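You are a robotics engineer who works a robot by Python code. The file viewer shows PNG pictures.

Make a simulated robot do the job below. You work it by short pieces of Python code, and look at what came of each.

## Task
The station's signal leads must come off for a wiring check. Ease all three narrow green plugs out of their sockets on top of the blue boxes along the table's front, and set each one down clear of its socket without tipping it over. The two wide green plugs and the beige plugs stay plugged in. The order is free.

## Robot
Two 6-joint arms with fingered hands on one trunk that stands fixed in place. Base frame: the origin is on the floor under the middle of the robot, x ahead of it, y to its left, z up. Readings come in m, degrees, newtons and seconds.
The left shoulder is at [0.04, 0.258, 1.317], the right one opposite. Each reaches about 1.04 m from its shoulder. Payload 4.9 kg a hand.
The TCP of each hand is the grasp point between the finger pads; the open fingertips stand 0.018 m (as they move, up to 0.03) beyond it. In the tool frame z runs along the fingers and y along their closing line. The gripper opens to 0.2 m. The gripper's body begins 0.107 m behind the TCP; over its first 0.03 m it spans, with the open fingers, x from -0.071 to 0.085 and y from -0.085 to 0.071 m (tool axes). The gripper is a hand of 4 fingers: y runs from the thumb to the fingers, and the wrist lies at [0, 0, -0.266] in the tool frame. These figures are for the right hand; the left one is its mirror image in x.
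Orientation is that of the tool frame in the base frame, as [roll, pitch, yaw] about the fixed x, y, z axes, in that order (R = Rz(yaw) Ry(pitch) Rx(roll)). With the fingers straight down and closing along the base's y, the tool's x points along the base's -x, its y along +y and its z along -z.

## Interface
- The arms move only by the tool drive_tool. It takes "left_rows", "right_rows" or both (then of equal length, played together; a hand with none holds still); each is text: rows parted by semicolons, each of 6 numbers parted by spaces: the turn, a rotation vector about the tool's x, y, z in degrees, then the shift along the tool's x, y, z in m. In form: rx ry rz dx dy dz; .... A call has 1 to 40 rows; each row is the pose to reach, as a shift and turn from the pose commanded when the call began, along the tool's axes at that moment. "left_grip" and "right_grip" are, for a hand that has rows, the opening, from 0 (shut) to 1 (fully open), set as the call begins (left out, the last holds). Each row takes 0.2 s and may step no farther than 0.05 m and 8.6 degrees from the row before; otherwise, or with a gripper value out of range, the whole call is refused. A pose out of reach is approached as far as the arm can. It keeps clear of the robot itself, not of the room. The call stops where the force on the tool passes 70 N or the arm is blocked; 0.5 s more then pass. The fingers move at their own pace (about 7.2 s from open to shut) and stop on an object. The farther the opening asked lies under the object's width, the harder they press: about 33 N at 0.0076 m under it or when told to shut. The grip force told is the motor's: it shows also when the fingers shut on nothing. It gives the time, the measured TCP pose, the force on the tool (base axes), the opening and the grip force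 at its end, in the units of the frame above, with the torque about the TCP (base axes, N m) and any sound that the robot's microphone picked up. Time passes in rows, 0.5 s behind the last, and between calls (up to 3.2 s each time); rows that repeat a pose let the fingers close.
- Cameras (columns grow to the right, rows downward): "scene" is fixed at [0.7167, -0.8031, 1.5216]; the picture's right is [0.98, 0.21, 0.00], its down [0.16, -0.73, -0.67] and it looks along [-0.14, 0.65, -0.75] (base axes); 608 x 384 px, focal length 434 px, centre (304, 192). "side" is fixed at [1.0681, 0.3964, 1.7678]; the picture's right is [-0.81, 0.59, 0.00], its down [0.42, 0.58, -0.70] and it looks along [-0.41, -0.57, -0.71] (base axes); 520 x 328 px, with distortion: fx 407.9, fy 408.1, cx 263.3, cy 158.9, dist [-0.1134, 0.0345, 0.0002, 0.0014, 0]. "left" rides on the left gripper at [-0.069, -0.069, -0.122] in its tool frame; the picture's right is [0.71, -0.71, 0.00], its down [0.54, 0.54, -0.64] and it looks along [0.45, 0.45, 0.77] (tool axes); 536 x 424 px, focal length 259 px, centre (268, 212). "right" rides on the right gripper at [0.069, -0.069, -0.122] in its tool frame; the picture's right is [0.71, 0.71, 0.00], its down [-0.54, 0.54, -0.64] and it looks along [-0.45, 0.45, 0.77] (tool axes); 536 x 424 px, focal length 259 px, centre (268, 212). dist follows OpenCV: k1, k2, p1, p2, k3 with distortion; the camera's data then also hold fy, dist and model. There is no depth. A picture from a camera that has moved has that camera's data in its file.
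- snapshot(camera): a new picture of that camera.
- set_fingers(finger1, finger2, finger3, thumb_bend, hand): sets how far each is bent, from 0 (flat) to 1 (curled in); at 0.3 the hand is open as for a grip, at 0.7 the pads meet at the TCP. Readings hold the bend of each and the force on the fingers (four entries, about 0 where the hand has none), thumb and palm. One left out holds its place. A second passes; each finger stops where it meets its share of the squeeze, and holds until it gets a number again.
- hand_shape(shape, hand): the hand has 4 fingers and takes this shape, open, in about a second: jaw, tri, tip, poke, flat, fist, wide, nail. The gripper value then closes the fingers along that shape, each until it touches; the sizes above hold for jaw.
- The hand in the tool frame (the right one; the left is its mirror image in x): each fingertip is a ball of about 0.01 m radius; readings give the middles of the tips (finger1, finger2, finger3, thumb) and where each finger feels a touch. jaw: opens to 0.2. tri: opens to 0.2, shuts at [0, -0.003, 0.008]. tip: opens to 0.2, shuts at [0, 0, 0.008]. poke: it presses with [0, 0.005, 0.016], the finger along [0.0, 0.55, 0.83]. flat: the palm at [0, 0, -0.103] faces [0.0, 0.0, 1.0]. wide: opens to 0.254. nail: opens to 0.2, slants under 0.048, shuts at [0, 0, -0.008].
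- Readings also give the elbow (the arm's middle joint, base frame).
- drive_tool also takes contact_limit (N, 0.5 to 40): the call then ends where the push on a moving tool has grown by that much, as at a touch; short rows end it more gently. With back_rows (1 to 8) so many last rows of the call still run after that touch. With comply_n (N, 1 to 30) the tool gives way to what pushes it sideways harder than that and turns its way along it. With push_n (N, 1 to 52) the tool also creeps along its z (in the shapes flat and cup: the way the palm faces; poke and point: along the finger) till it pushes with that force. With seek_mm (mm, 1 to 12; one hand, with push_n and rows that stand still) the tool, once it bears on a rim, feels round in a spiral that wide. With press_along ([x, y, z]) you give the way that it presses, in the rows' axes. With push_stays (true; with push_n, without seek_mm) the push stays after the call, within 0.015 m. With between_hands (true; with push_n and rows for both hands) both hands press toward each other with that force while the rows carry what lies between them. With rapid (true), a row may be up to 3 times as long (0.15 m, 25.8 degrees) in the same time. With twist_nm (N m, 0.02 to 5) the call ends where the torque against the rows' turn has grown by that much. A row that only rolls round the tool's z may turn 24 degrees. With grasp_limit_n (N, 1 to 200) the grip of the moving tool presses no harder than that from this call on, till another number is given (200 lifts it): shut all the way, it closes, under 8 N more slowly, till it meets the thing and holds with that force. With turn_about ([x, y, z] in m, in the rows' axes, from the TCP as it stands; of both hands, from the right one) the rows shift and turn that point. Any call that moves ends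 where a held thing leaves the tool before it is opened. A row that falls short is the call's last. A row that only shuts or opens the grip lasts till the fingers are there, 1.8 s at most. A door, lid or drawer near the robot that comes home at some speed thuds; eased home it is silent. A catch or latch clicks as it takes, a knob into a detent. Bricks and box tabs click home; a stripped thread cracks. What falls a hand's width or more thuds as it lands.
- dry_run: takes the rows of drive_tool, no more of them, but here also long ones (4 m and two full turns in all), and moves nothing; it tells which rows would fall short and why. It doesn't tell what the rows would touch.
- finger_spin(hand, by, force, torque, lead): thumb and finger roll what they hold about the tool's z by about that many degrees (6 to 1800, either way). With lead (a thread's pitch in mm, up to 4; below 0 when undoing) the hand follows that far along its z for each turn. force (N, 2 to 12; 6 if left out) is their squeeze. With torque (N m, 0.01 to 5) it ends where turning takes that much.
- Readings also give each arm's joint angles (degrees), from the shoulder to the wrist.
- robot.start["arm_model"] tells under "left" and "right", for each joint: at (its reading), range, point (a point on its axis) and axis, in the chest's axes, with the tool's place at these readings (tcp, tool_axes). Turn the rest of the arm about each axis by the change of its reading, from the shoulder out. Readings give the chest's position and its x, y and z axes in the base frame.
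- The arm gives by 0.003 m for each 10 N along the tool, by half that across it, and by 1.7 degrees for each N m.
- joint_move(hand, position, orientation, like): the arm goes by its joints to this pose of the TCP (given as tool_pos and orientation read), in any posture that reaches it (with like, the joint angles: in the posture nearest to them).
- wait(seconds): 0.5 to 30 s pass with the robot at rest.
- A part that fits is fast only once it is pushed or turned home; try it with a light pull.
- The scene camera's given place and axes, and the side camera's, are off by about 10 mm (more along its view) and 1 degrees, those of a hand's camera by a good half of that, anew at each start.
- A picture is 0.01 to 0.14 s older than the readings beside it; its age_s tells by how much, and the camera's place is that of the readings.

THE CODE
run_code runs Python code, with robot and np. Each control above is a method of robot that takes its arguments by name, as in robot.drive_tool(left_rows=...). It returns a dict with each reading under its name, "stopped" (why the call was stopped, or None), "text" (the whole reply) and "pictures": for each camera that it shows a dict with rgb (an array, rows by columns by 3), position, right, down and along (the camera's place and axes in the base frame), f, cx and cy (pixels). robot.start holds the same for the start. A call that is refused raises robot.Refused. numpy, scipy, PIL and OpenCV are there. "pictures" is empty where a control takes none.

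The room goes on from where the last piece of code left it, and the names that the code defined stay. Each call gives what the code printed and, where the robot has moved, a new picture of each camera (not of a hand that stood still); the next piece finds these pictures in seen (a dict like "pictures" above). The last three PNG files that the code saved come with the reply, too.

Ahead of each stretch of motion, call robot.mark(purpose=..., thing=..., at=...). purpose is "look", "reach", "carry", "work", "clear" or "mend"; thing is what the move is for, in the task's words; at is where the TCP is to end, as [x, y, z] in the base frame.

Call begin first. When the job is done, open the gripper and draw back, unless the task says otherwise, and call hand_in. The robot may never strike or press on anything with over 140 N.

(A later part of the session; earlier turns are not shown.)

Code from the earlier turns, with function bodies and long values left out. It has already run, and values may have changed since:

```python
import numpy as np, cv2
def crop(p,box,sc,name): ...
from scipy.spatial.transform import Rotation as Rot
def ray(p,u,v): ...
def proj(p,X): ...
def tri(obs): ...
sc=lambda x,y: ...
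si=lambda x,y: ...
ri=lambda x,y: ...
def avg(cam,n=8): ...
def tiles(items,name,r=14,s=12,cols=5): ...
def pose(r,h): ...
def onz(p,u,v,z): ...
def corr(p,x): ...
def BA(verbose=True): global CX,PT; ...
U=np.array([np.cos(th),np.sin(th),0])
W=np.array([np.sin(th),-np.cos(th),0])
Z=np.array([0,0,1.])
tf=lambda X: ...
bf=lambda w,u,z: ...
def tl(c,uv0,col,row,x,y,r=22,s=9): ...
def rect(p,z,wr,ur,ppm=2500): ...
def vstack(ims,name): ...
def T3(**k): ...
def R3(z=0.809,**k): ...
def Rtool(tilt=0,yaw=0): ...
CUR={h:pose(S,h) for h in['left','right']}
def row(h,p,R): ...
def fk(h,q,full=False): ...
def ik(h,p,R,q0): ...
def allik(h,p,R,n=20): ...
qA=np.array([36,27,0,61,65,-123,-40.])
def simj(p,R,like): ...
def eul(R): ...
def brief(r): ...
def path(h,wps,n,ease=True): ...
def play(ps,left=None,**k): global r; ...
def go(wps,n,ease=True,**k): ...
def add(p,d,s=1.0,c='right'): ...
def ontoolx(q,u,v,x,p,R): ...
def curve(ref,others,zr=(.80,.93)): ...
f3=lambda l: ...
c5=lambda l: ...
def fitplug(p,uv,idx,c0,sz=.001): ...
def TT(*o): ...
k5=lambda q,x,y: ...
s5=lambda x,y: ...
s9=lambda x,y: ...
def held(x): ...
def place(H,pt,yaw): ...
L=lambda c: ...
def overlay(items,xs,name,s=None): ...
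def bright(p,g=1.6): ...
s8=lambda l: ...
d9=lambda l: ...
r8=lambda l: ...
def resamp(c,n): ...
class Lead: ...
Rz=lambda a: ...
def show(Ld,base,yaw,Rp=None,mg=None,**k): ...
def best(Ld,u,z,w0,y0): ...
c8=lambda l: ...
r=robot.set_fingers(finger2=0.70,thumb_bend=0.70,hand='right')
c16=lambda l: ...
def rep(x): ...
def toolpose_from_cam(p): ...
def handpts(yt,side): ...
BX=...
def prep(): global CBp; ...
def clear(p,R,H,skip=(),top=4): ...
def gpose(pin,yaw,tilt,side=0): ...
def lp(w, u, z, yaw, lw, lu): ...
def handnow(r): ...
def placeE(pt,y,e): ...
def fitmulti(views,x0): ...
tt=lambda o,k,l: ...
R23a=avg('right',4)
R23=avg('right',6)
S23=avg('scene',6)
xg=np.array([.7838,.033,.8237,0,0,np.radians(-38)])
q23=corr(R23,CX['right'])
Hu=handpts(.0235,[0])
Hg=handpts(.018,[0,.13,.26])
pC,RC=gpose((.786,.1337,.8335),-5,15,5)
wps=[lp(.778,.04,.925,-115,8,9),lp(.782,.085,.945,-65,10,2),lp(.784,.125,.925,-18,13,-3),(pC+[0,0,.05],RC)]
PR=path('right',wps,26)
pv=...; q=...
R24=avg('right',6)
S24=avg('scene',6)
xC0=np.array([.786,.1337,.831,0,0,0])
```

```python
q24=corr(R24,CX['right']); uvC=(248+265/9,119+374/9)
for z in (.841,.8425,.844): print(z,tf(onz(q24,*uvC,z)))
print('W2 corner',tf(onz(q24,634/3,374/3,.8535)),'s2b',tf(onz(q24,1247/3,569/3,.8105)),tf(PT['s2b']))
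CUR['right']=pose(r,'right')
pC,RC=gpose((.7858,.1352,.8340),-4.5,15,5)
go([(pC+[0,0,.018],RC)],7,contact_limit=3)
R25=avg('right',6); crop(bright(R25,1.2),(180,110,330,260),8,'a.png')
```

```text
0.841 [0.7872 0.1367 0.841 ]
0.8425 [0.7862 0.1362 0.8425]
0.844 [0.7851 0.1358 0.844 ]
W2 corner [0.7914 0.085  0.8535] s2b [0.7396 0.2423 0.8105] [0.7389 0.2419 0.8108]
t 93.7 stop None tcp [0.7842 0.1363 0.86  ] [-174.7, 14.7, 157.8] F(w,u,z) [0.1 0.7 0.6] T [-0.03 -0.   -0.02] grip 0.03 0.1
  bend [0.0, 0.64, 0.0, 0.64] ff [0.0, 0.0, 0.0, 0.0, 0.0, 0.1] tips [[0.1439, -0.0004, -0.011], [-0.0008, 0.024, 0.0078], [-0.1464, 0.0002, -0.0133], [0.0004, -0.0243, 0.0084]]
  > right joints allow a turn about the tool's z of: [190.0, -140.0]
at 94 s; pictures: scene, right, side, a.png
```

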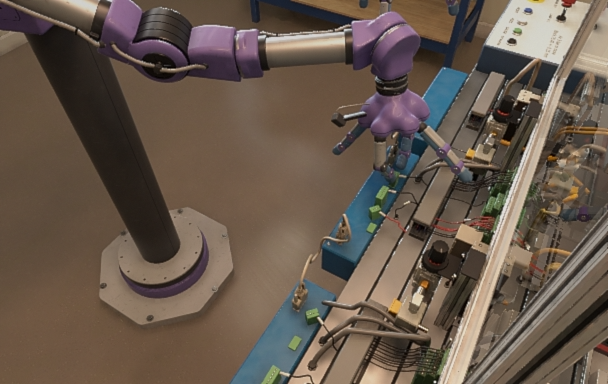

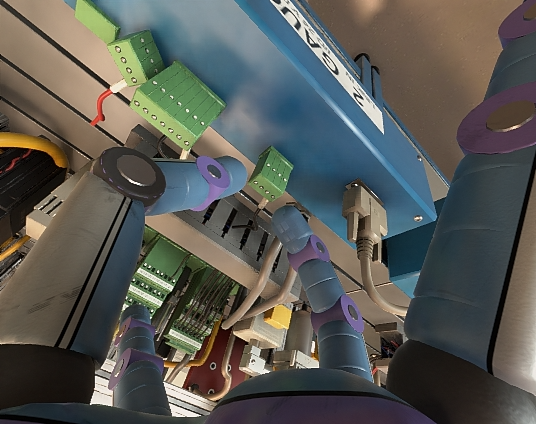

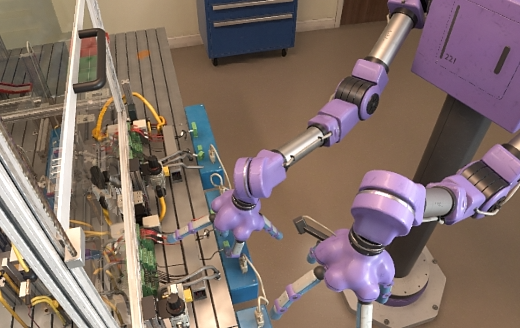

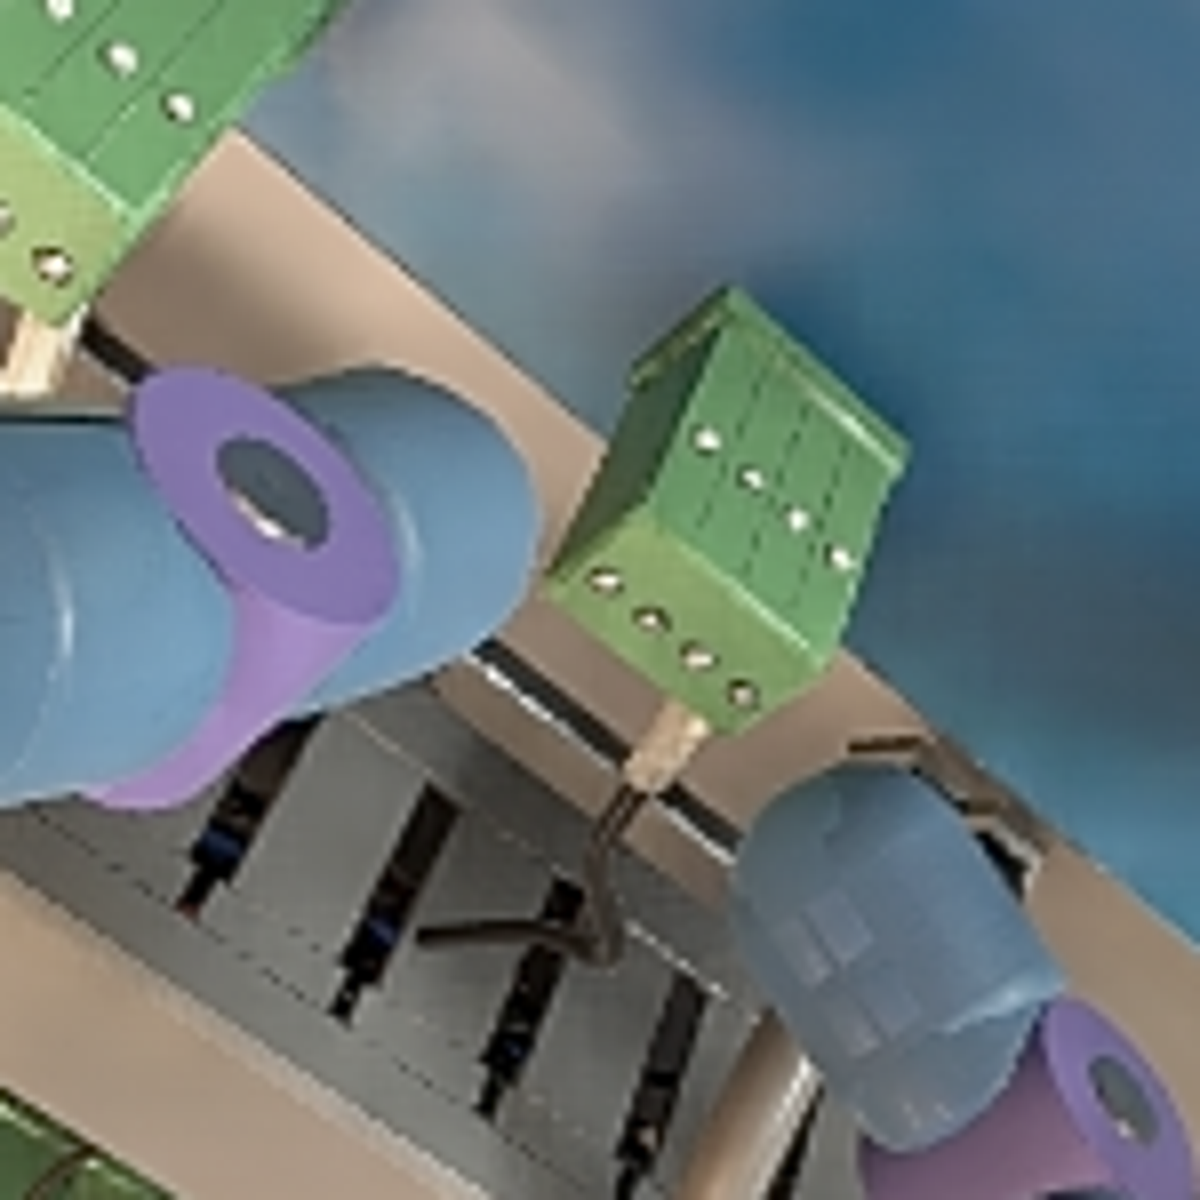

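```python
e8=lambda l:tt((180,110),8,l)
xC0=fitplug(R25,e8([(648,505),(833,668),(730,740),(543,585),(727,322),(890,478)]),[0,1,2,3,4,5],np.array([.786,.135,.8322])); rep(xC0)
q25=corr(R25,CX['right']); print('W2',tf(onz(q25,*e8([(55,330)])[0],.8535)),tf(onz(q25,*e8([(135,222)])[0],.8535)))
CUR['right']=pose(r,'right')
c=(2*xC0[:2]+np.array([.7862,.1362]))/3; print(c)
pC,RC=gpose((c[0]-.0003,c[1]+.0003,.8342),-4,15,5)
if abs(c[0]-.786)<.003 and abs(c[1]-.136)<.003:
    go([(pC+[0,0,.012],RC),(pC,RC)],9,contact_limit=2.5)
    R26=avg('right',6); crop(bright(R26,1.2),(140,110,340,270),7,'a.png'); crop(R26,(0,0,536,424),2,'b.png')
```

```text
pinch pt [0.7839 0.1344 0.8335] rot about w,u,z [-1.3  1.4 -1.7] [-0.3  0.6  0.1  0.1 -0.3 -1.9  1.  -0.6 -0.8  0.9  0.4  0.6  1.3]
yaw, lean along, lean across [-1.7 -1.3  1.4] foot [0.7835 0.1341 0.819 ]
  tip in plug frame [0.0035 0.0246 0.0177]
  tip in plug frame [ 0.0005 -0.0236  0.02  ]
W2 [0.7924 0.0829 0.8535] [0.7793 0.0829 0.8535]
[0.7847 0.135 ]
t 95.7 stop None tcp [0.781  0.1344 0.8413] [-174.6, 15.2, 157.7] F(w,u,z) [ 0.6 -1.   0. ] T [-0.02 -0.02 -0.02] grip 0.03 0.1
  bend [0.0, 0.64, 0.0, 0.64] ff [0.0, 0.0, 0.0, 0.1, 0.1, 0.1] tips [[0.1439, -0.0004, -0.011], [-0.0008, 0.024, 0.0078], [-0.1464, 0.0002, -0.0133], [0.0004, -0.0243, 0.0084]]
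  > right joints allow a turn about the tool's z of: [190.0, -140.0]
at 96 s; pictures: scene, right, side, a.png, b.png
```

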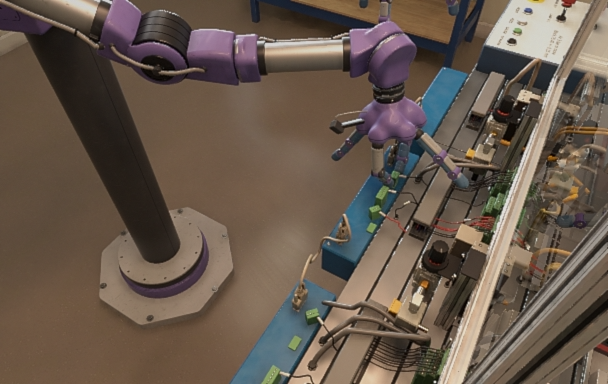

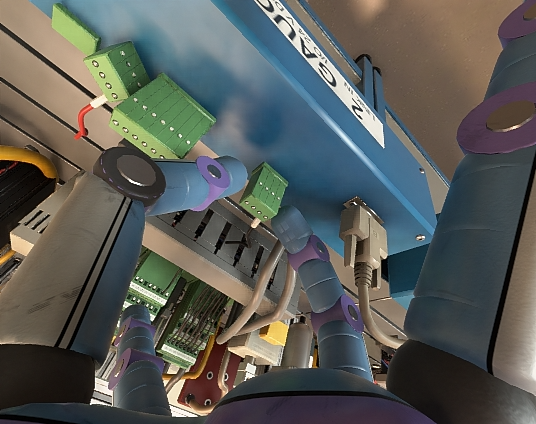

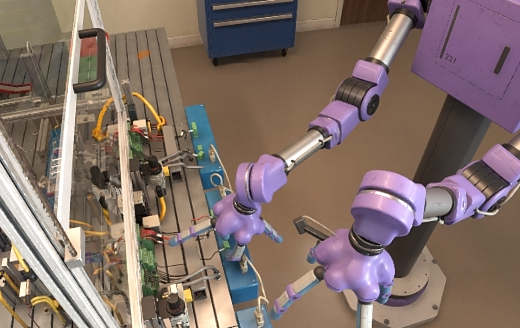

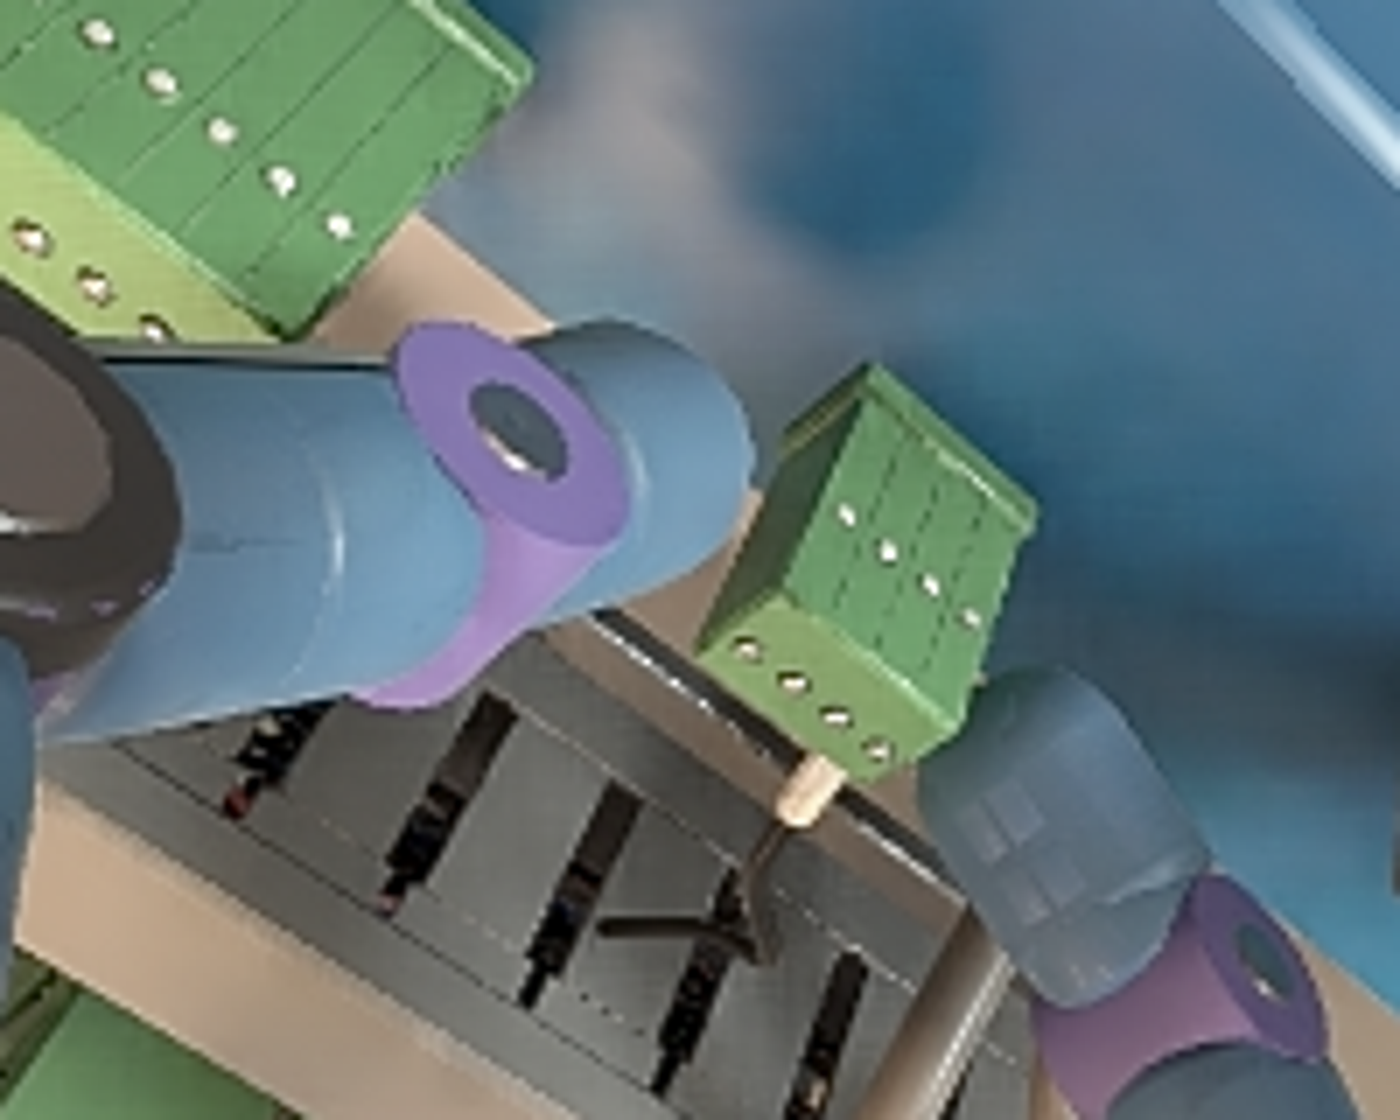

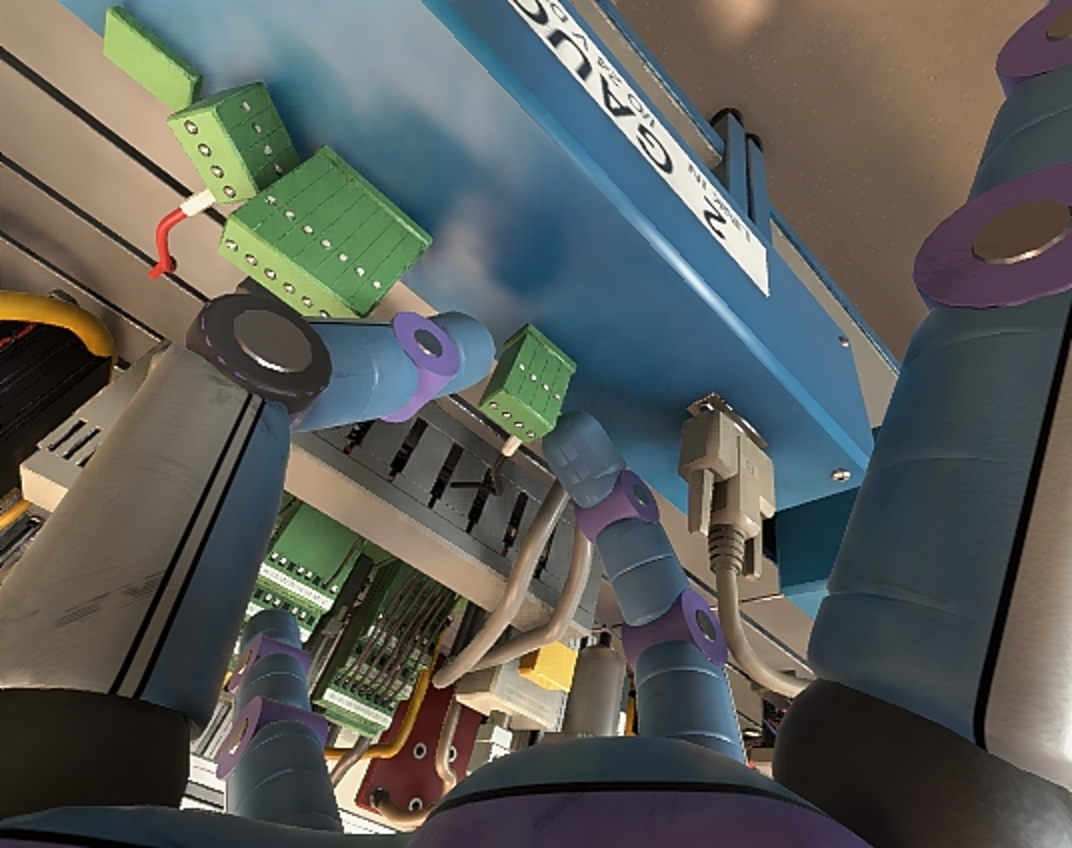

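```python
e7=lambda l:tt((140,110),7,l)
x26=fitplug(R26,e7([(783,592),(965,725),(868,787),(695,655),(866,400),(1015,540)]),[0,1,2,3,4,5],np.array([.785,.134,.832])); rep(x26)
play([CUR['right']]*2,right_grip=0.0,grasp_limit_n=25)
ff=r['right_finger forces']
if min(ff[1],ff[4])>12:
    p=CUR['right'][0]
    robot.mark(purpose='work',thing='left narrow green plug on the middle blue box',at=(p+[0,0,.015]).round(4).tolist())
    go([(p+[0,0,.015],RC)],13,contact_limit=28)
R27=avg('right',6); crop(bright(R27,1.2),(180,130,330,260),8,'a.png')
```

```text
pinch pt [0.7853 0.1369 0.8331] rot about w,u,z [-2.3  1.3 -1.6] [ 0.6 -0.4 -0.5  1.4  0.3 -1.7  0.4 -0.8 -1.7  1.3  1.  -0.1  1.1]
yaw, lean along, lean across [-1.5 -2.3  1.3] foot [0.785  0.1363 0.8186]
  tip in plug frame [-0.0003  0.0205 -0.0004]
  tip in plug frame [-0.0036 -0.0277  0.0011]
t 97.5 stop None tcp [0.7815 0.1368 0.8408] [-174.7, 15.2, 157.7] F(w,u,z) [ 2.   1.2 -0.2] T [0.05 0.01 0.06] grip 0.0187 25.5
  bend [0.17, 0.67, 0.19, 0.66] ff [0.1, 22.4, 0.1, 0.1, 21.4, 0.0] tips [[0.1283, -0.0006, 0.0005], [0.0003, 0.0181, 0.0072], [-0.1247, 0.0002, 0.001], [-0.0007, -0.0151, 0.0066]]
  > left_mean force: [0.14, -0.15, -0.09]
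  > right_mean force: [0.52, -0.04, 0.26]
  > right_touch: [-, [0.0005, 0.0118, 0.0081], -, [0.0004, -0.01, 0.0061]]
  > right joints allow a turn about the tool's z of: [190.0, -140.0]
t 100.4 stop None tcp [0.7826 0.1363 0.8564] [-174.6, 15.1, 157.7] F(w,u,z) [ 0.1  0.3 -1. ] T [-0.    0.01 -0.01] grip 0.0183 25.1
  bend [0.2, 0.67, 0.26, 0.66] ff [0.0, 21.9, 0.0, 0.0, 21.9, 0.0] tips [[0.1218, -0.0003, 0.0057], [-0.0011, 0.0183, 0.0072], [-0.1156, 0.0007, 0.0065], [-0.0007, -0.0151, 0.0066]]
  > right_touch: [-, [-0.0003, 0.0114, 0.0078], -, [-0.0003, -0.0099, 0.0065]]
  > right joints allow a turn about the tool's z of: [190.0, -140.0]
  > heard: pop
at 100 s; pictures: scene, right, side, a.png
```

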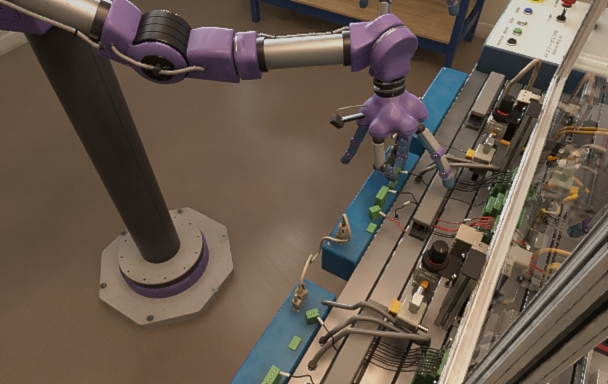

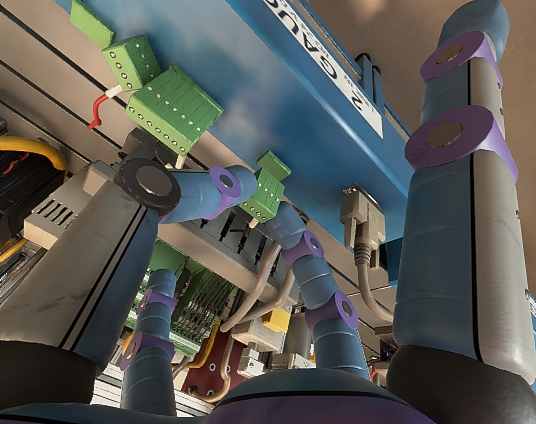

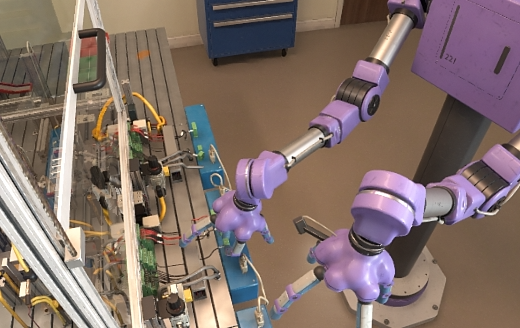

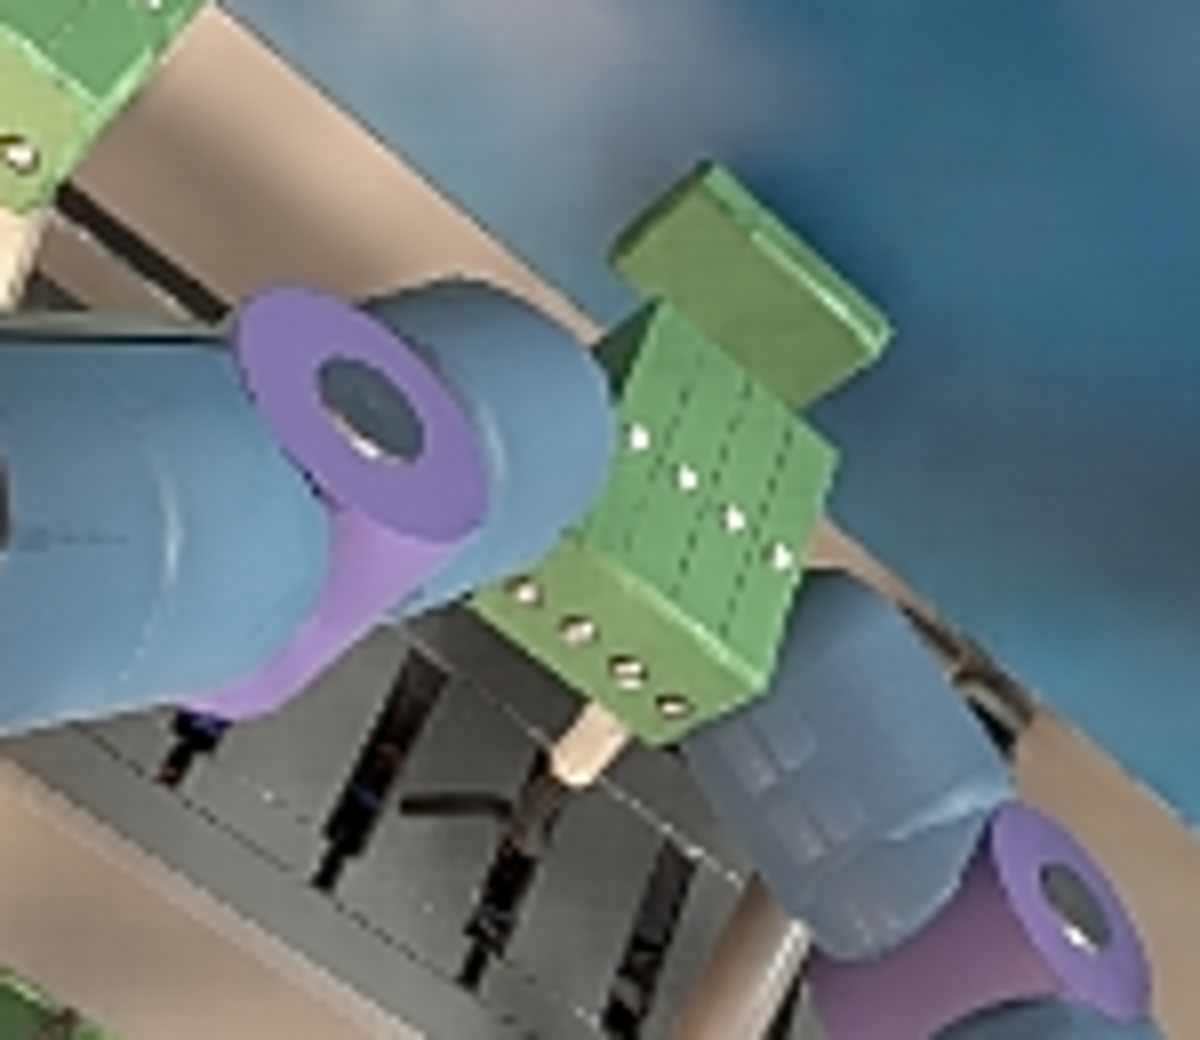

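```python
xC=fitplug(R27,c8([(572,528),(772,682),(661,752),(466,598),(662,300),(838,456)]),[0,1,2,3,4,5],np.array([.785,.136,.847])); rep(xC)
q27=corr(R27,CX['right']); print('socket',tf(onz(q27,*c8([(748,298)])[0],.8135)))
CUR['right']=pose(r,'right'); HC=held(xC)
def placeC(pt,y,e,a=0):
    p,R=place(HC,pt,y); Y=Rot.from_rotvec(Z*np.radians(y)); E=Rot.from_rotvec(Y.apply(W)*np.radians(e)-Y.apply(U)*np.radians(a)).as_matrix(); c=bf(*pt); return c+E@(p-c)+[0,0,abs(e)*.00018],E@R
for (w,u,y) in [(.777,.169,-37),(.7775,.173,-41),(.779,.177,-45)]:
    for e in (0,3,6,8):
        g=placeC((w,u,.8245),y,e); q,er,m=ik('right',*g,r['right_joint angles']); q2_,er2,_=ik('right',g[0]+[0,0,.012],g[1],r['right_joint angles']); print(u,e,clear(*g,Hg,('C','lC'),3),q[3].round(),round(er,4),q2_[3].round(),round(m))
```

```text
pinch pt [0.7835 0.1361 0.8486] rot about w,u,z [-3.5  2.5 -3.1] [-0.2  0.1  0.5  1.2  0.7 -2.9  0.2 -1.  -1.2  1.2  0.1  1.1  1.6]
yaw, lean along, lean across [-3.  -3.6  2.4] foot [0.7828 0.1352 0.8342]
  tip in plug frame [0.0024 0.0178 0.0007]
  tip in plug frame [ 0.0011 -0.0156  0.002 ]
socket [0.7856 0.1365 0.8135]
0.169 0 [(0.3, 'duct2', 'f30.26d'), (5.1, 'box2', 'f2d'), (13.8, 'bg3', 'f2d')] 10.0 0.0065 10.0 6
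0.169 3 [(0.7, 'duct2', 'f30.26d'), (5.6, 'box2', 'thd'), (13.8, 'bg3', 'f2d')] 22.0 0.0 26.0 6
0.169 6 [(1.0, 'duct2', 'f30.26d'), (5.2, 'box2', 'thd'), (13.7, 'bg3', 'f2d')] 34.0 0.0 36.0 6
0.169 8 [(1.2, 'duct2', 'f30.26d'), (4.9, 'box2', 'thd'), (13.7, 'bg3', 'f2d')] 39.0 0.0 41.0 6
0.173 0 [(0.7, 'duct2', 'f30.26d'), (5.1, 'box2', 'f2d'), (13.5, 'bg3', 'thd')] 10.0 0.0127 10.0 6
0.173 3 [(1.4, 'duct2', 'f30.26d'), (5.6, 'box2', 'thd'), (13.5, 'bg3', 'thd')] 10.0 0.0028 10.0 6
0.173 6 [(2.2, 'duct2', 'f30.26d'), (5.2, 'box2', 'thd'), (13.5, 'bg3', 'thd')] 27.0 0.0 31.0 6
0.173 8 [(2.7, 'duct2', 'f30.26d'), (4.9, 'box2', 'thd'), (13.4, 'bg3', 'thd')] 34.0 0.0 37.0 5
0.177 0 [(2.3, 'duct2', 'f30.26d'), (5.1, 'box2', 'f2d'), (8.7, 'bg3', 'thd')] 10.0 0.0195 10.0 5
0.177 3 [(3.4, 'duct2', 'f30.26d'), (5.6, 'box2', 'thd'), (8.7, 'bg3', 'thd')] 10.0 0.0095 10.0 6
0.177 6 [(4.5, 'duct2', 'f30.26d'), (5.2, 'box2', 'thd'), (8.7, 'bg3', 'thd')] 14.0 0.0 22.0 6
0.177 8 [(4.9, 'box2', 'thd'), (5.2, 'duct2', 'f30.26d'), (8.6, 'bg3', 'thd')] 27.0 0.0 30.0 5
at 100 s; pictures: none, as the robot has not moved
```

```python
w1=placeC((.780,.158,.846),-25,2,1); w2=placeC((.7772,.173,.8325),-41,6,2); w3=placeC((.7772,.173,.8215),-41,6,2)
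PR=path('right',[w1,w2],14); sv=CUR['right']; CUR['right']=w2; PR+=path('right',[w3],13,ease=False); CUR['right']=sv
cl=[clear(*x,Hg,('C','lC'),1)[0] for x in PR[:22]]; print(cl)
t=robot.dry_run(right_rows='; '.join(row('right',*x) for x in PR))['text']; print(t,tf(w3[0]))
if 'fall short' not in t and min(cl)[0]>1:
    robot.mark(purpose='carry',thing='left narrow green plug on the middle blue box',at=(w3[0]+[0,0,.003]).round(4).tolist())
    play(PR,contact_limit=2.2)
    R28=avg('right',6); crop(bright(R28,1.2),(180,130,330,260),8,'a.png')
```

```text
[(7.7, 'cab3', 'f2m'), (8.3, 'cab3', 'f2m'), (9.4, 'cab3', 'f2m'), (10.8, 'bg3', 'f2d'), (11.7, 'bg3', 'f2d'), (12.7, 'bg3', 'f2d'), (13.8, 'bg3', 'f2d'), (14.4, 'bg3', 'f2d'), (14.5, 'bg3', 'f2d'), (14.5, 'bg3', 'f2d'), (14.6, 'bg3', 'f2d'), (14.7, 'bg3', 'f2d'), (13.8, 'box2', 'thd'), (13.2, 'box2', 'thd'), (12.4, 'box2', 'thd'), (11.5, 'box2', 'thd'), (10.7, 'box2', 'thd'), (9.9, 'box2', 'thd'), (9.0, 'box2', 'thd'), (8.2, 'box2', 'thd'), (7.3, 'box2', 'thd'), (6.5, 'box2', 'thd')]
every row is in reach
right fingertips at the last pose, as now bent (base frame): [[0.737, 0.005, 0.785], [0.805, -0.09, 0.825], [0.838, -0.196, 0.863], [0.775, -0.106, 0.822]] [0.7754 0.1732 0.8302]
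t 105.4 stop stopped in row 23 (right hand): the force on the tool changed by as much as was asked; the commanded pose now lies on the row's line, as far along as the tool got tcp [0.7745 0.1711 0.8365] [175.3, 19.1, 117.0] F(w,u,z) [0.2 0.5 0.3] T [ 0.    0.02 -0.02] grip 0.0185 25.4
  bend [0.2, 0.67, 0.26, 0.66] ff [0.1, 23.4, 0.0, 0.0, 23.5, 0.0] tips [[0.1218, -0.0003, 0.0057], [0.0002, 0.0194, 0.0086], [-0.1156, 0.0007, 0.0065], [0.0005, -0.0149, 0.0062]]
  > right_touch: [-, [-0.0003, 0.0122, 0.0084], -, [0.0001, -0.0092, 0.0057]]
  > right joints allow a turn about the tool's z of: [150.0, -190.0]
  > stopped in row 23 (right hand): the force on the tool changed by as much as was asked; the commanded pose now lies on the row's line, as far along as the tool got
at 105 s; pictures: scene, right, side, a.png
```

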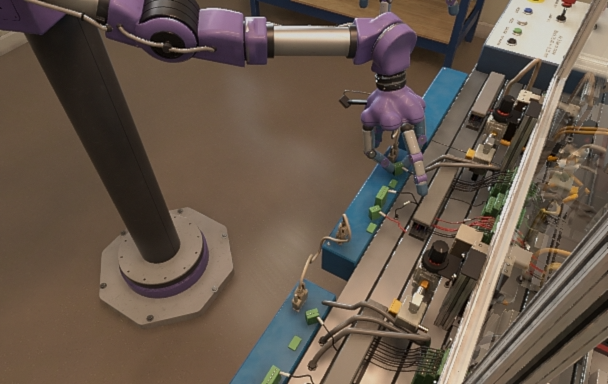

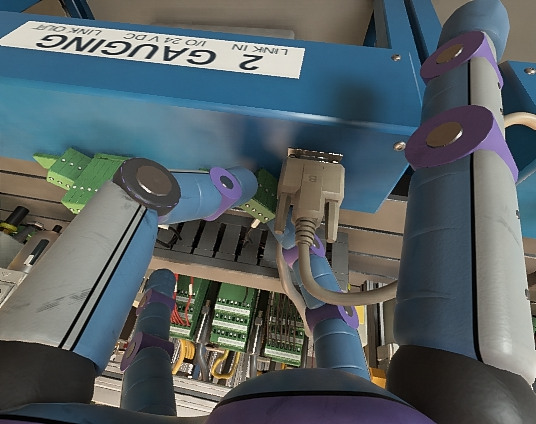

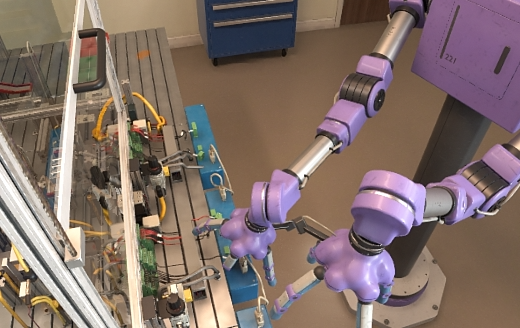

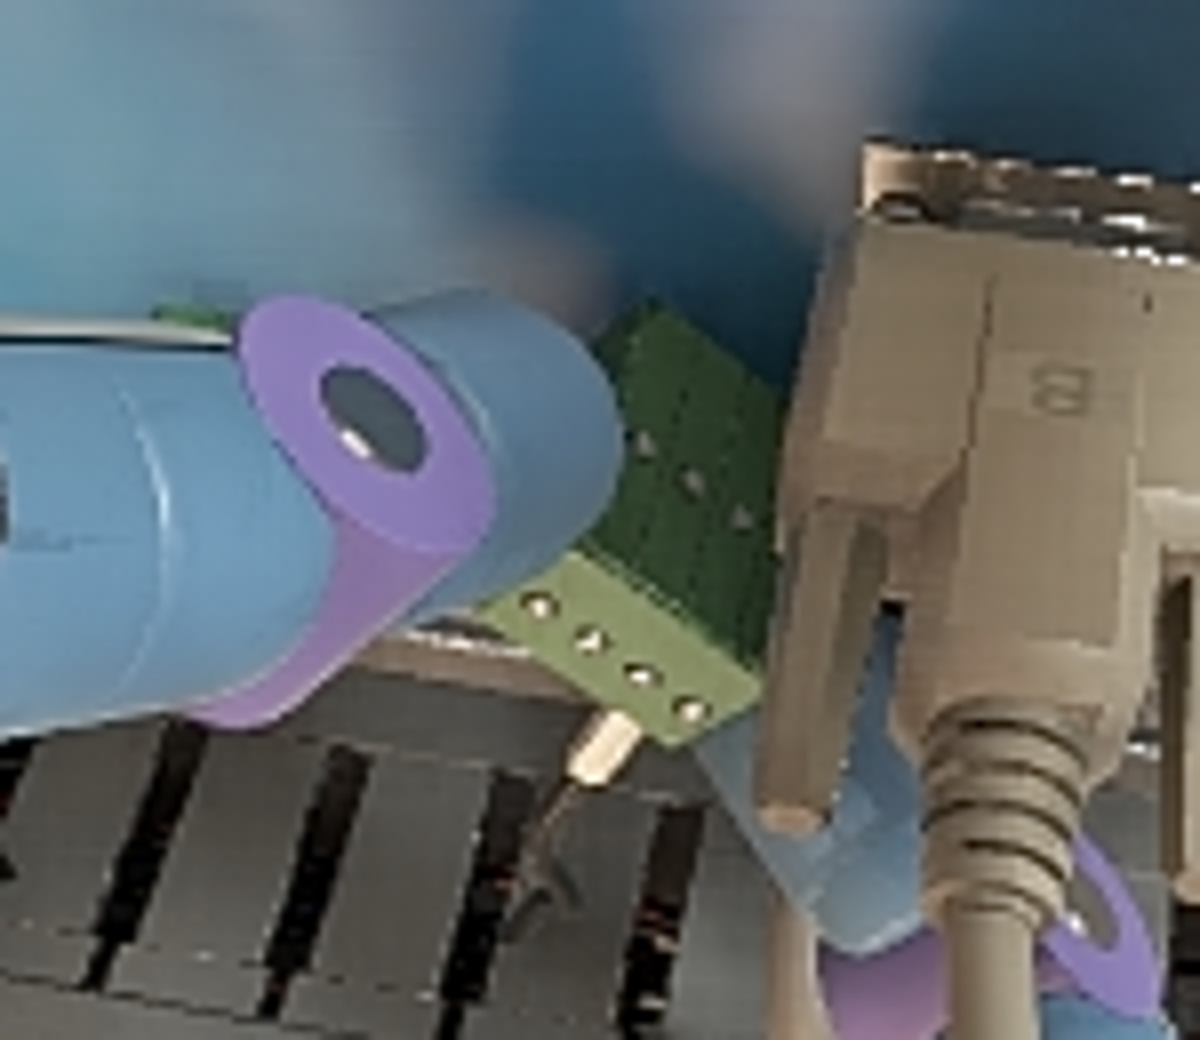

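```python
x28=fitplug(R28,c8([(580,542),(776,684),(672,750),(478,610),(650,300)]),[0,1,2,3,4],np.array([.777,.172,.8285])); rep(x28)
q28=corr(R28,CX['right']); print('s2b',tf(onz(q28,400,146.5,.8105)))
crop(bright(avg('scene',6),1.3),(375,145,435,205),18,'a.png'); crop(bright(avg('side',6),1.3),(185,225,255,285),16,'b.png')
```

```text
pinch pt [0.7774 0.1709 0.829 ] rot about w,u,z [  1.7  -3.1 -41.1] [-0.2 -0.1  1.9  0.9 -0.  -2.  -1.4 -0.7 -0.2  1.8  0.5]
yaw, lean along, lean across [-41.1   2.6  -2.3] foot [0.7782 0.1711 0.8146]
  tip in plug frame [ 0.0006  0.0182 -0.0001]
  tip in plug frame [-0.0009 -0.0161  0.0011]
s2b [0.7387 0.241  0.8105]
at 105 s; pictures: a.png, b.png
```

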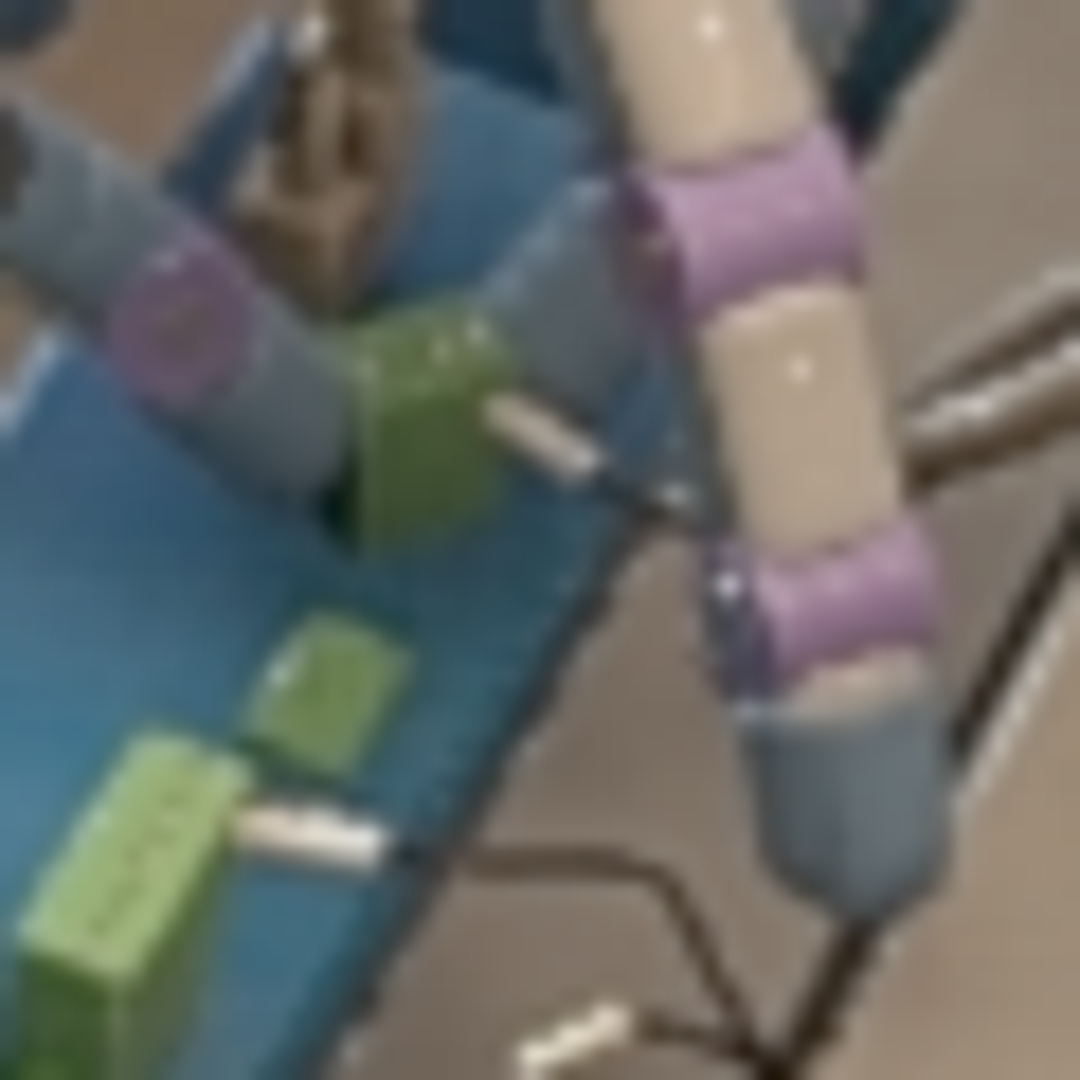

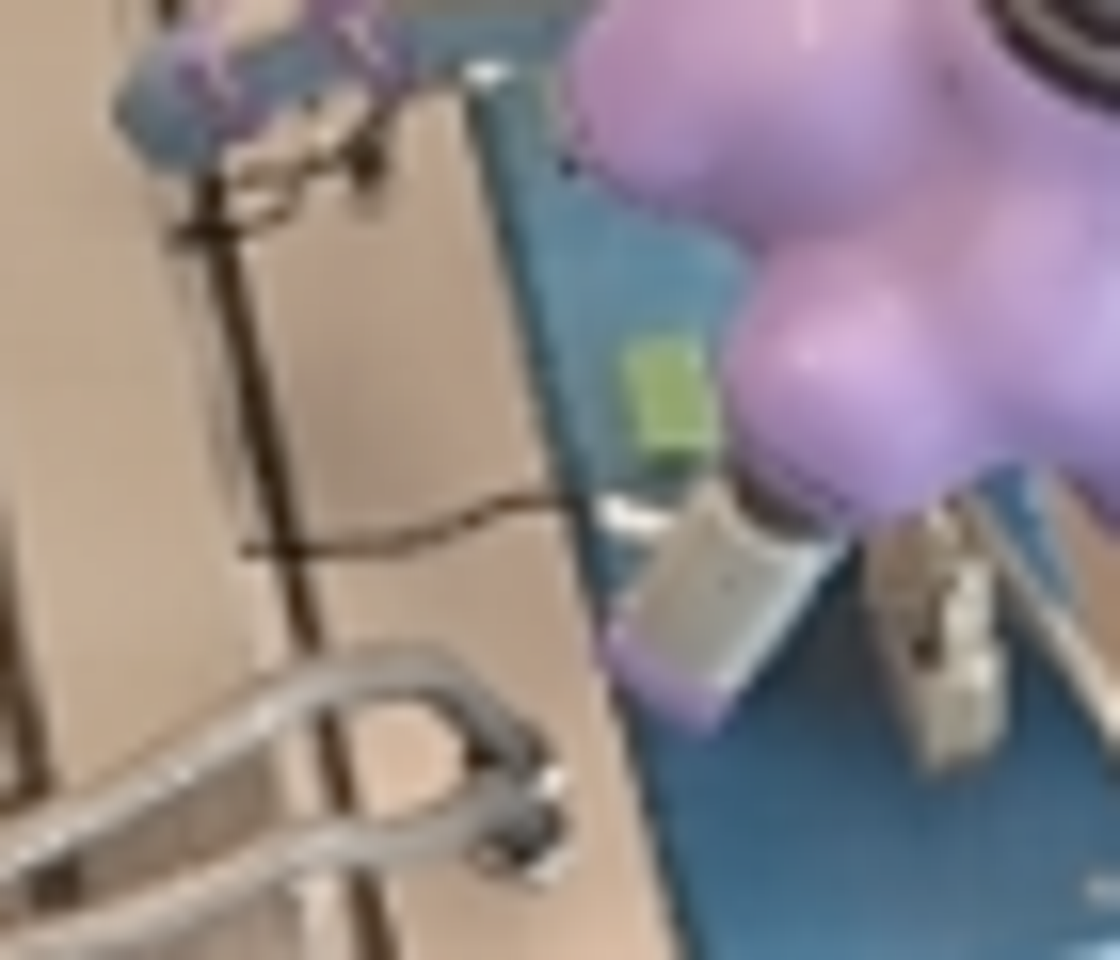

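```python
p,R=CUR['right']
go([(p-[0,0,.004],R)],7,ease=False,contact_limit=2.5)
```

```text
t 106.9 stop stopped in row 5 (right hand): the force on the tool changed by as much as was asked; the commanded pose now lies on the row's line, as far along as the tool got tcp [0.7746 0.1713 0.8363] [175.3, 19.1, 117.0] F(w,u,z) [-0.1 -1.4  1.8] T [-0.01  0.02  0.  ] grip 0.0191 24.8
  bend [0.2, 0.67, 0.26, 0.66] ff [0.1, 24.2, 0.0, 0.1, 24.3, 0.0] tips [[0.1218, -0.0003, 0.0057], [0.0002, 0.0194, 0.0086], [-0.1156, 0.0007, 0.0065], [0.0005, -0.0149, 0.0062]]
  > right_touch: [-, [-0.0004, 0.0121, 0.0083], -, [-0.0005, -0.0094, 0.0059]]
  > right joints allow a turn about the tool's z of: [150.0, -190.0]
  > stopped in row 5 (right hand): the force on the tool changed by as much as was asked; the commanded pose now lies on the row's line, as far along as the tool got
at 107 s; pictures: scene, side
```

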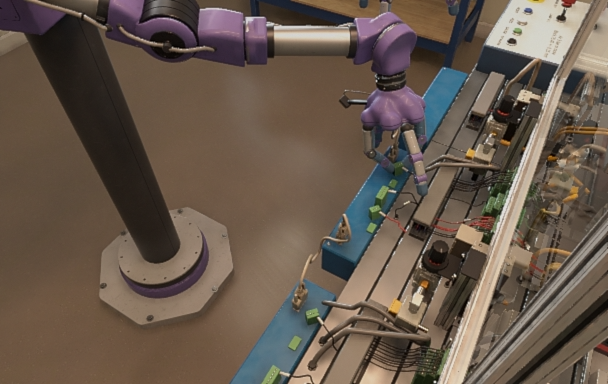

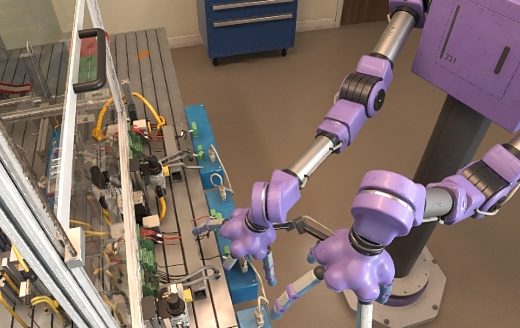

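```python
p,R=CUR['right']
robot.mark(purpose='clear',thing='left narrow green plug on the middle blue box',at=(p+[0,0,.05]).round(4).tolist())
play([CUR['right']]*2,right_grip=0.036/0.2)
R29=avg('right',6); S29=avg('scene',6)
overlay([(R29,'right',45),(S29,'scene',15),(avg('side',4),'side',15)],[x28],'a.png')
```

```text
t 108.3 stop None tcp [0.7738 0.1729 0.8357] [175.3, 19.1, 117.0] F(w,u,z) [ 0.1 -0.8  0.4] T [ 0.03  0.   -0.02] grip 0.0377 0.1
  bend [0.0, 0.63, 0.0, 0.63] ff [0.1, 0.1, 0.0, 0.0, 0.0, 0.0] tips [[0.142, 0.0004, -0.0098], [0.0002, 0.0278, 0.0079], [-0.1454, -0.0007, -0.0122], [-0.0005, -0.0277, 0.0088]]
  > left_mean force: [0.13, 0.01, -0.05]
  > right_mean force: [-0.08, 0.07, 0.53]
  > right joints allow a turn about the tool's z of: [150.0, -190.0]
right origin 216 154 scale 6
scene origin 381 152 scale 18
side origin 217 242 scale 18
at 108 s; pictures: scene, right, side, a.png
```

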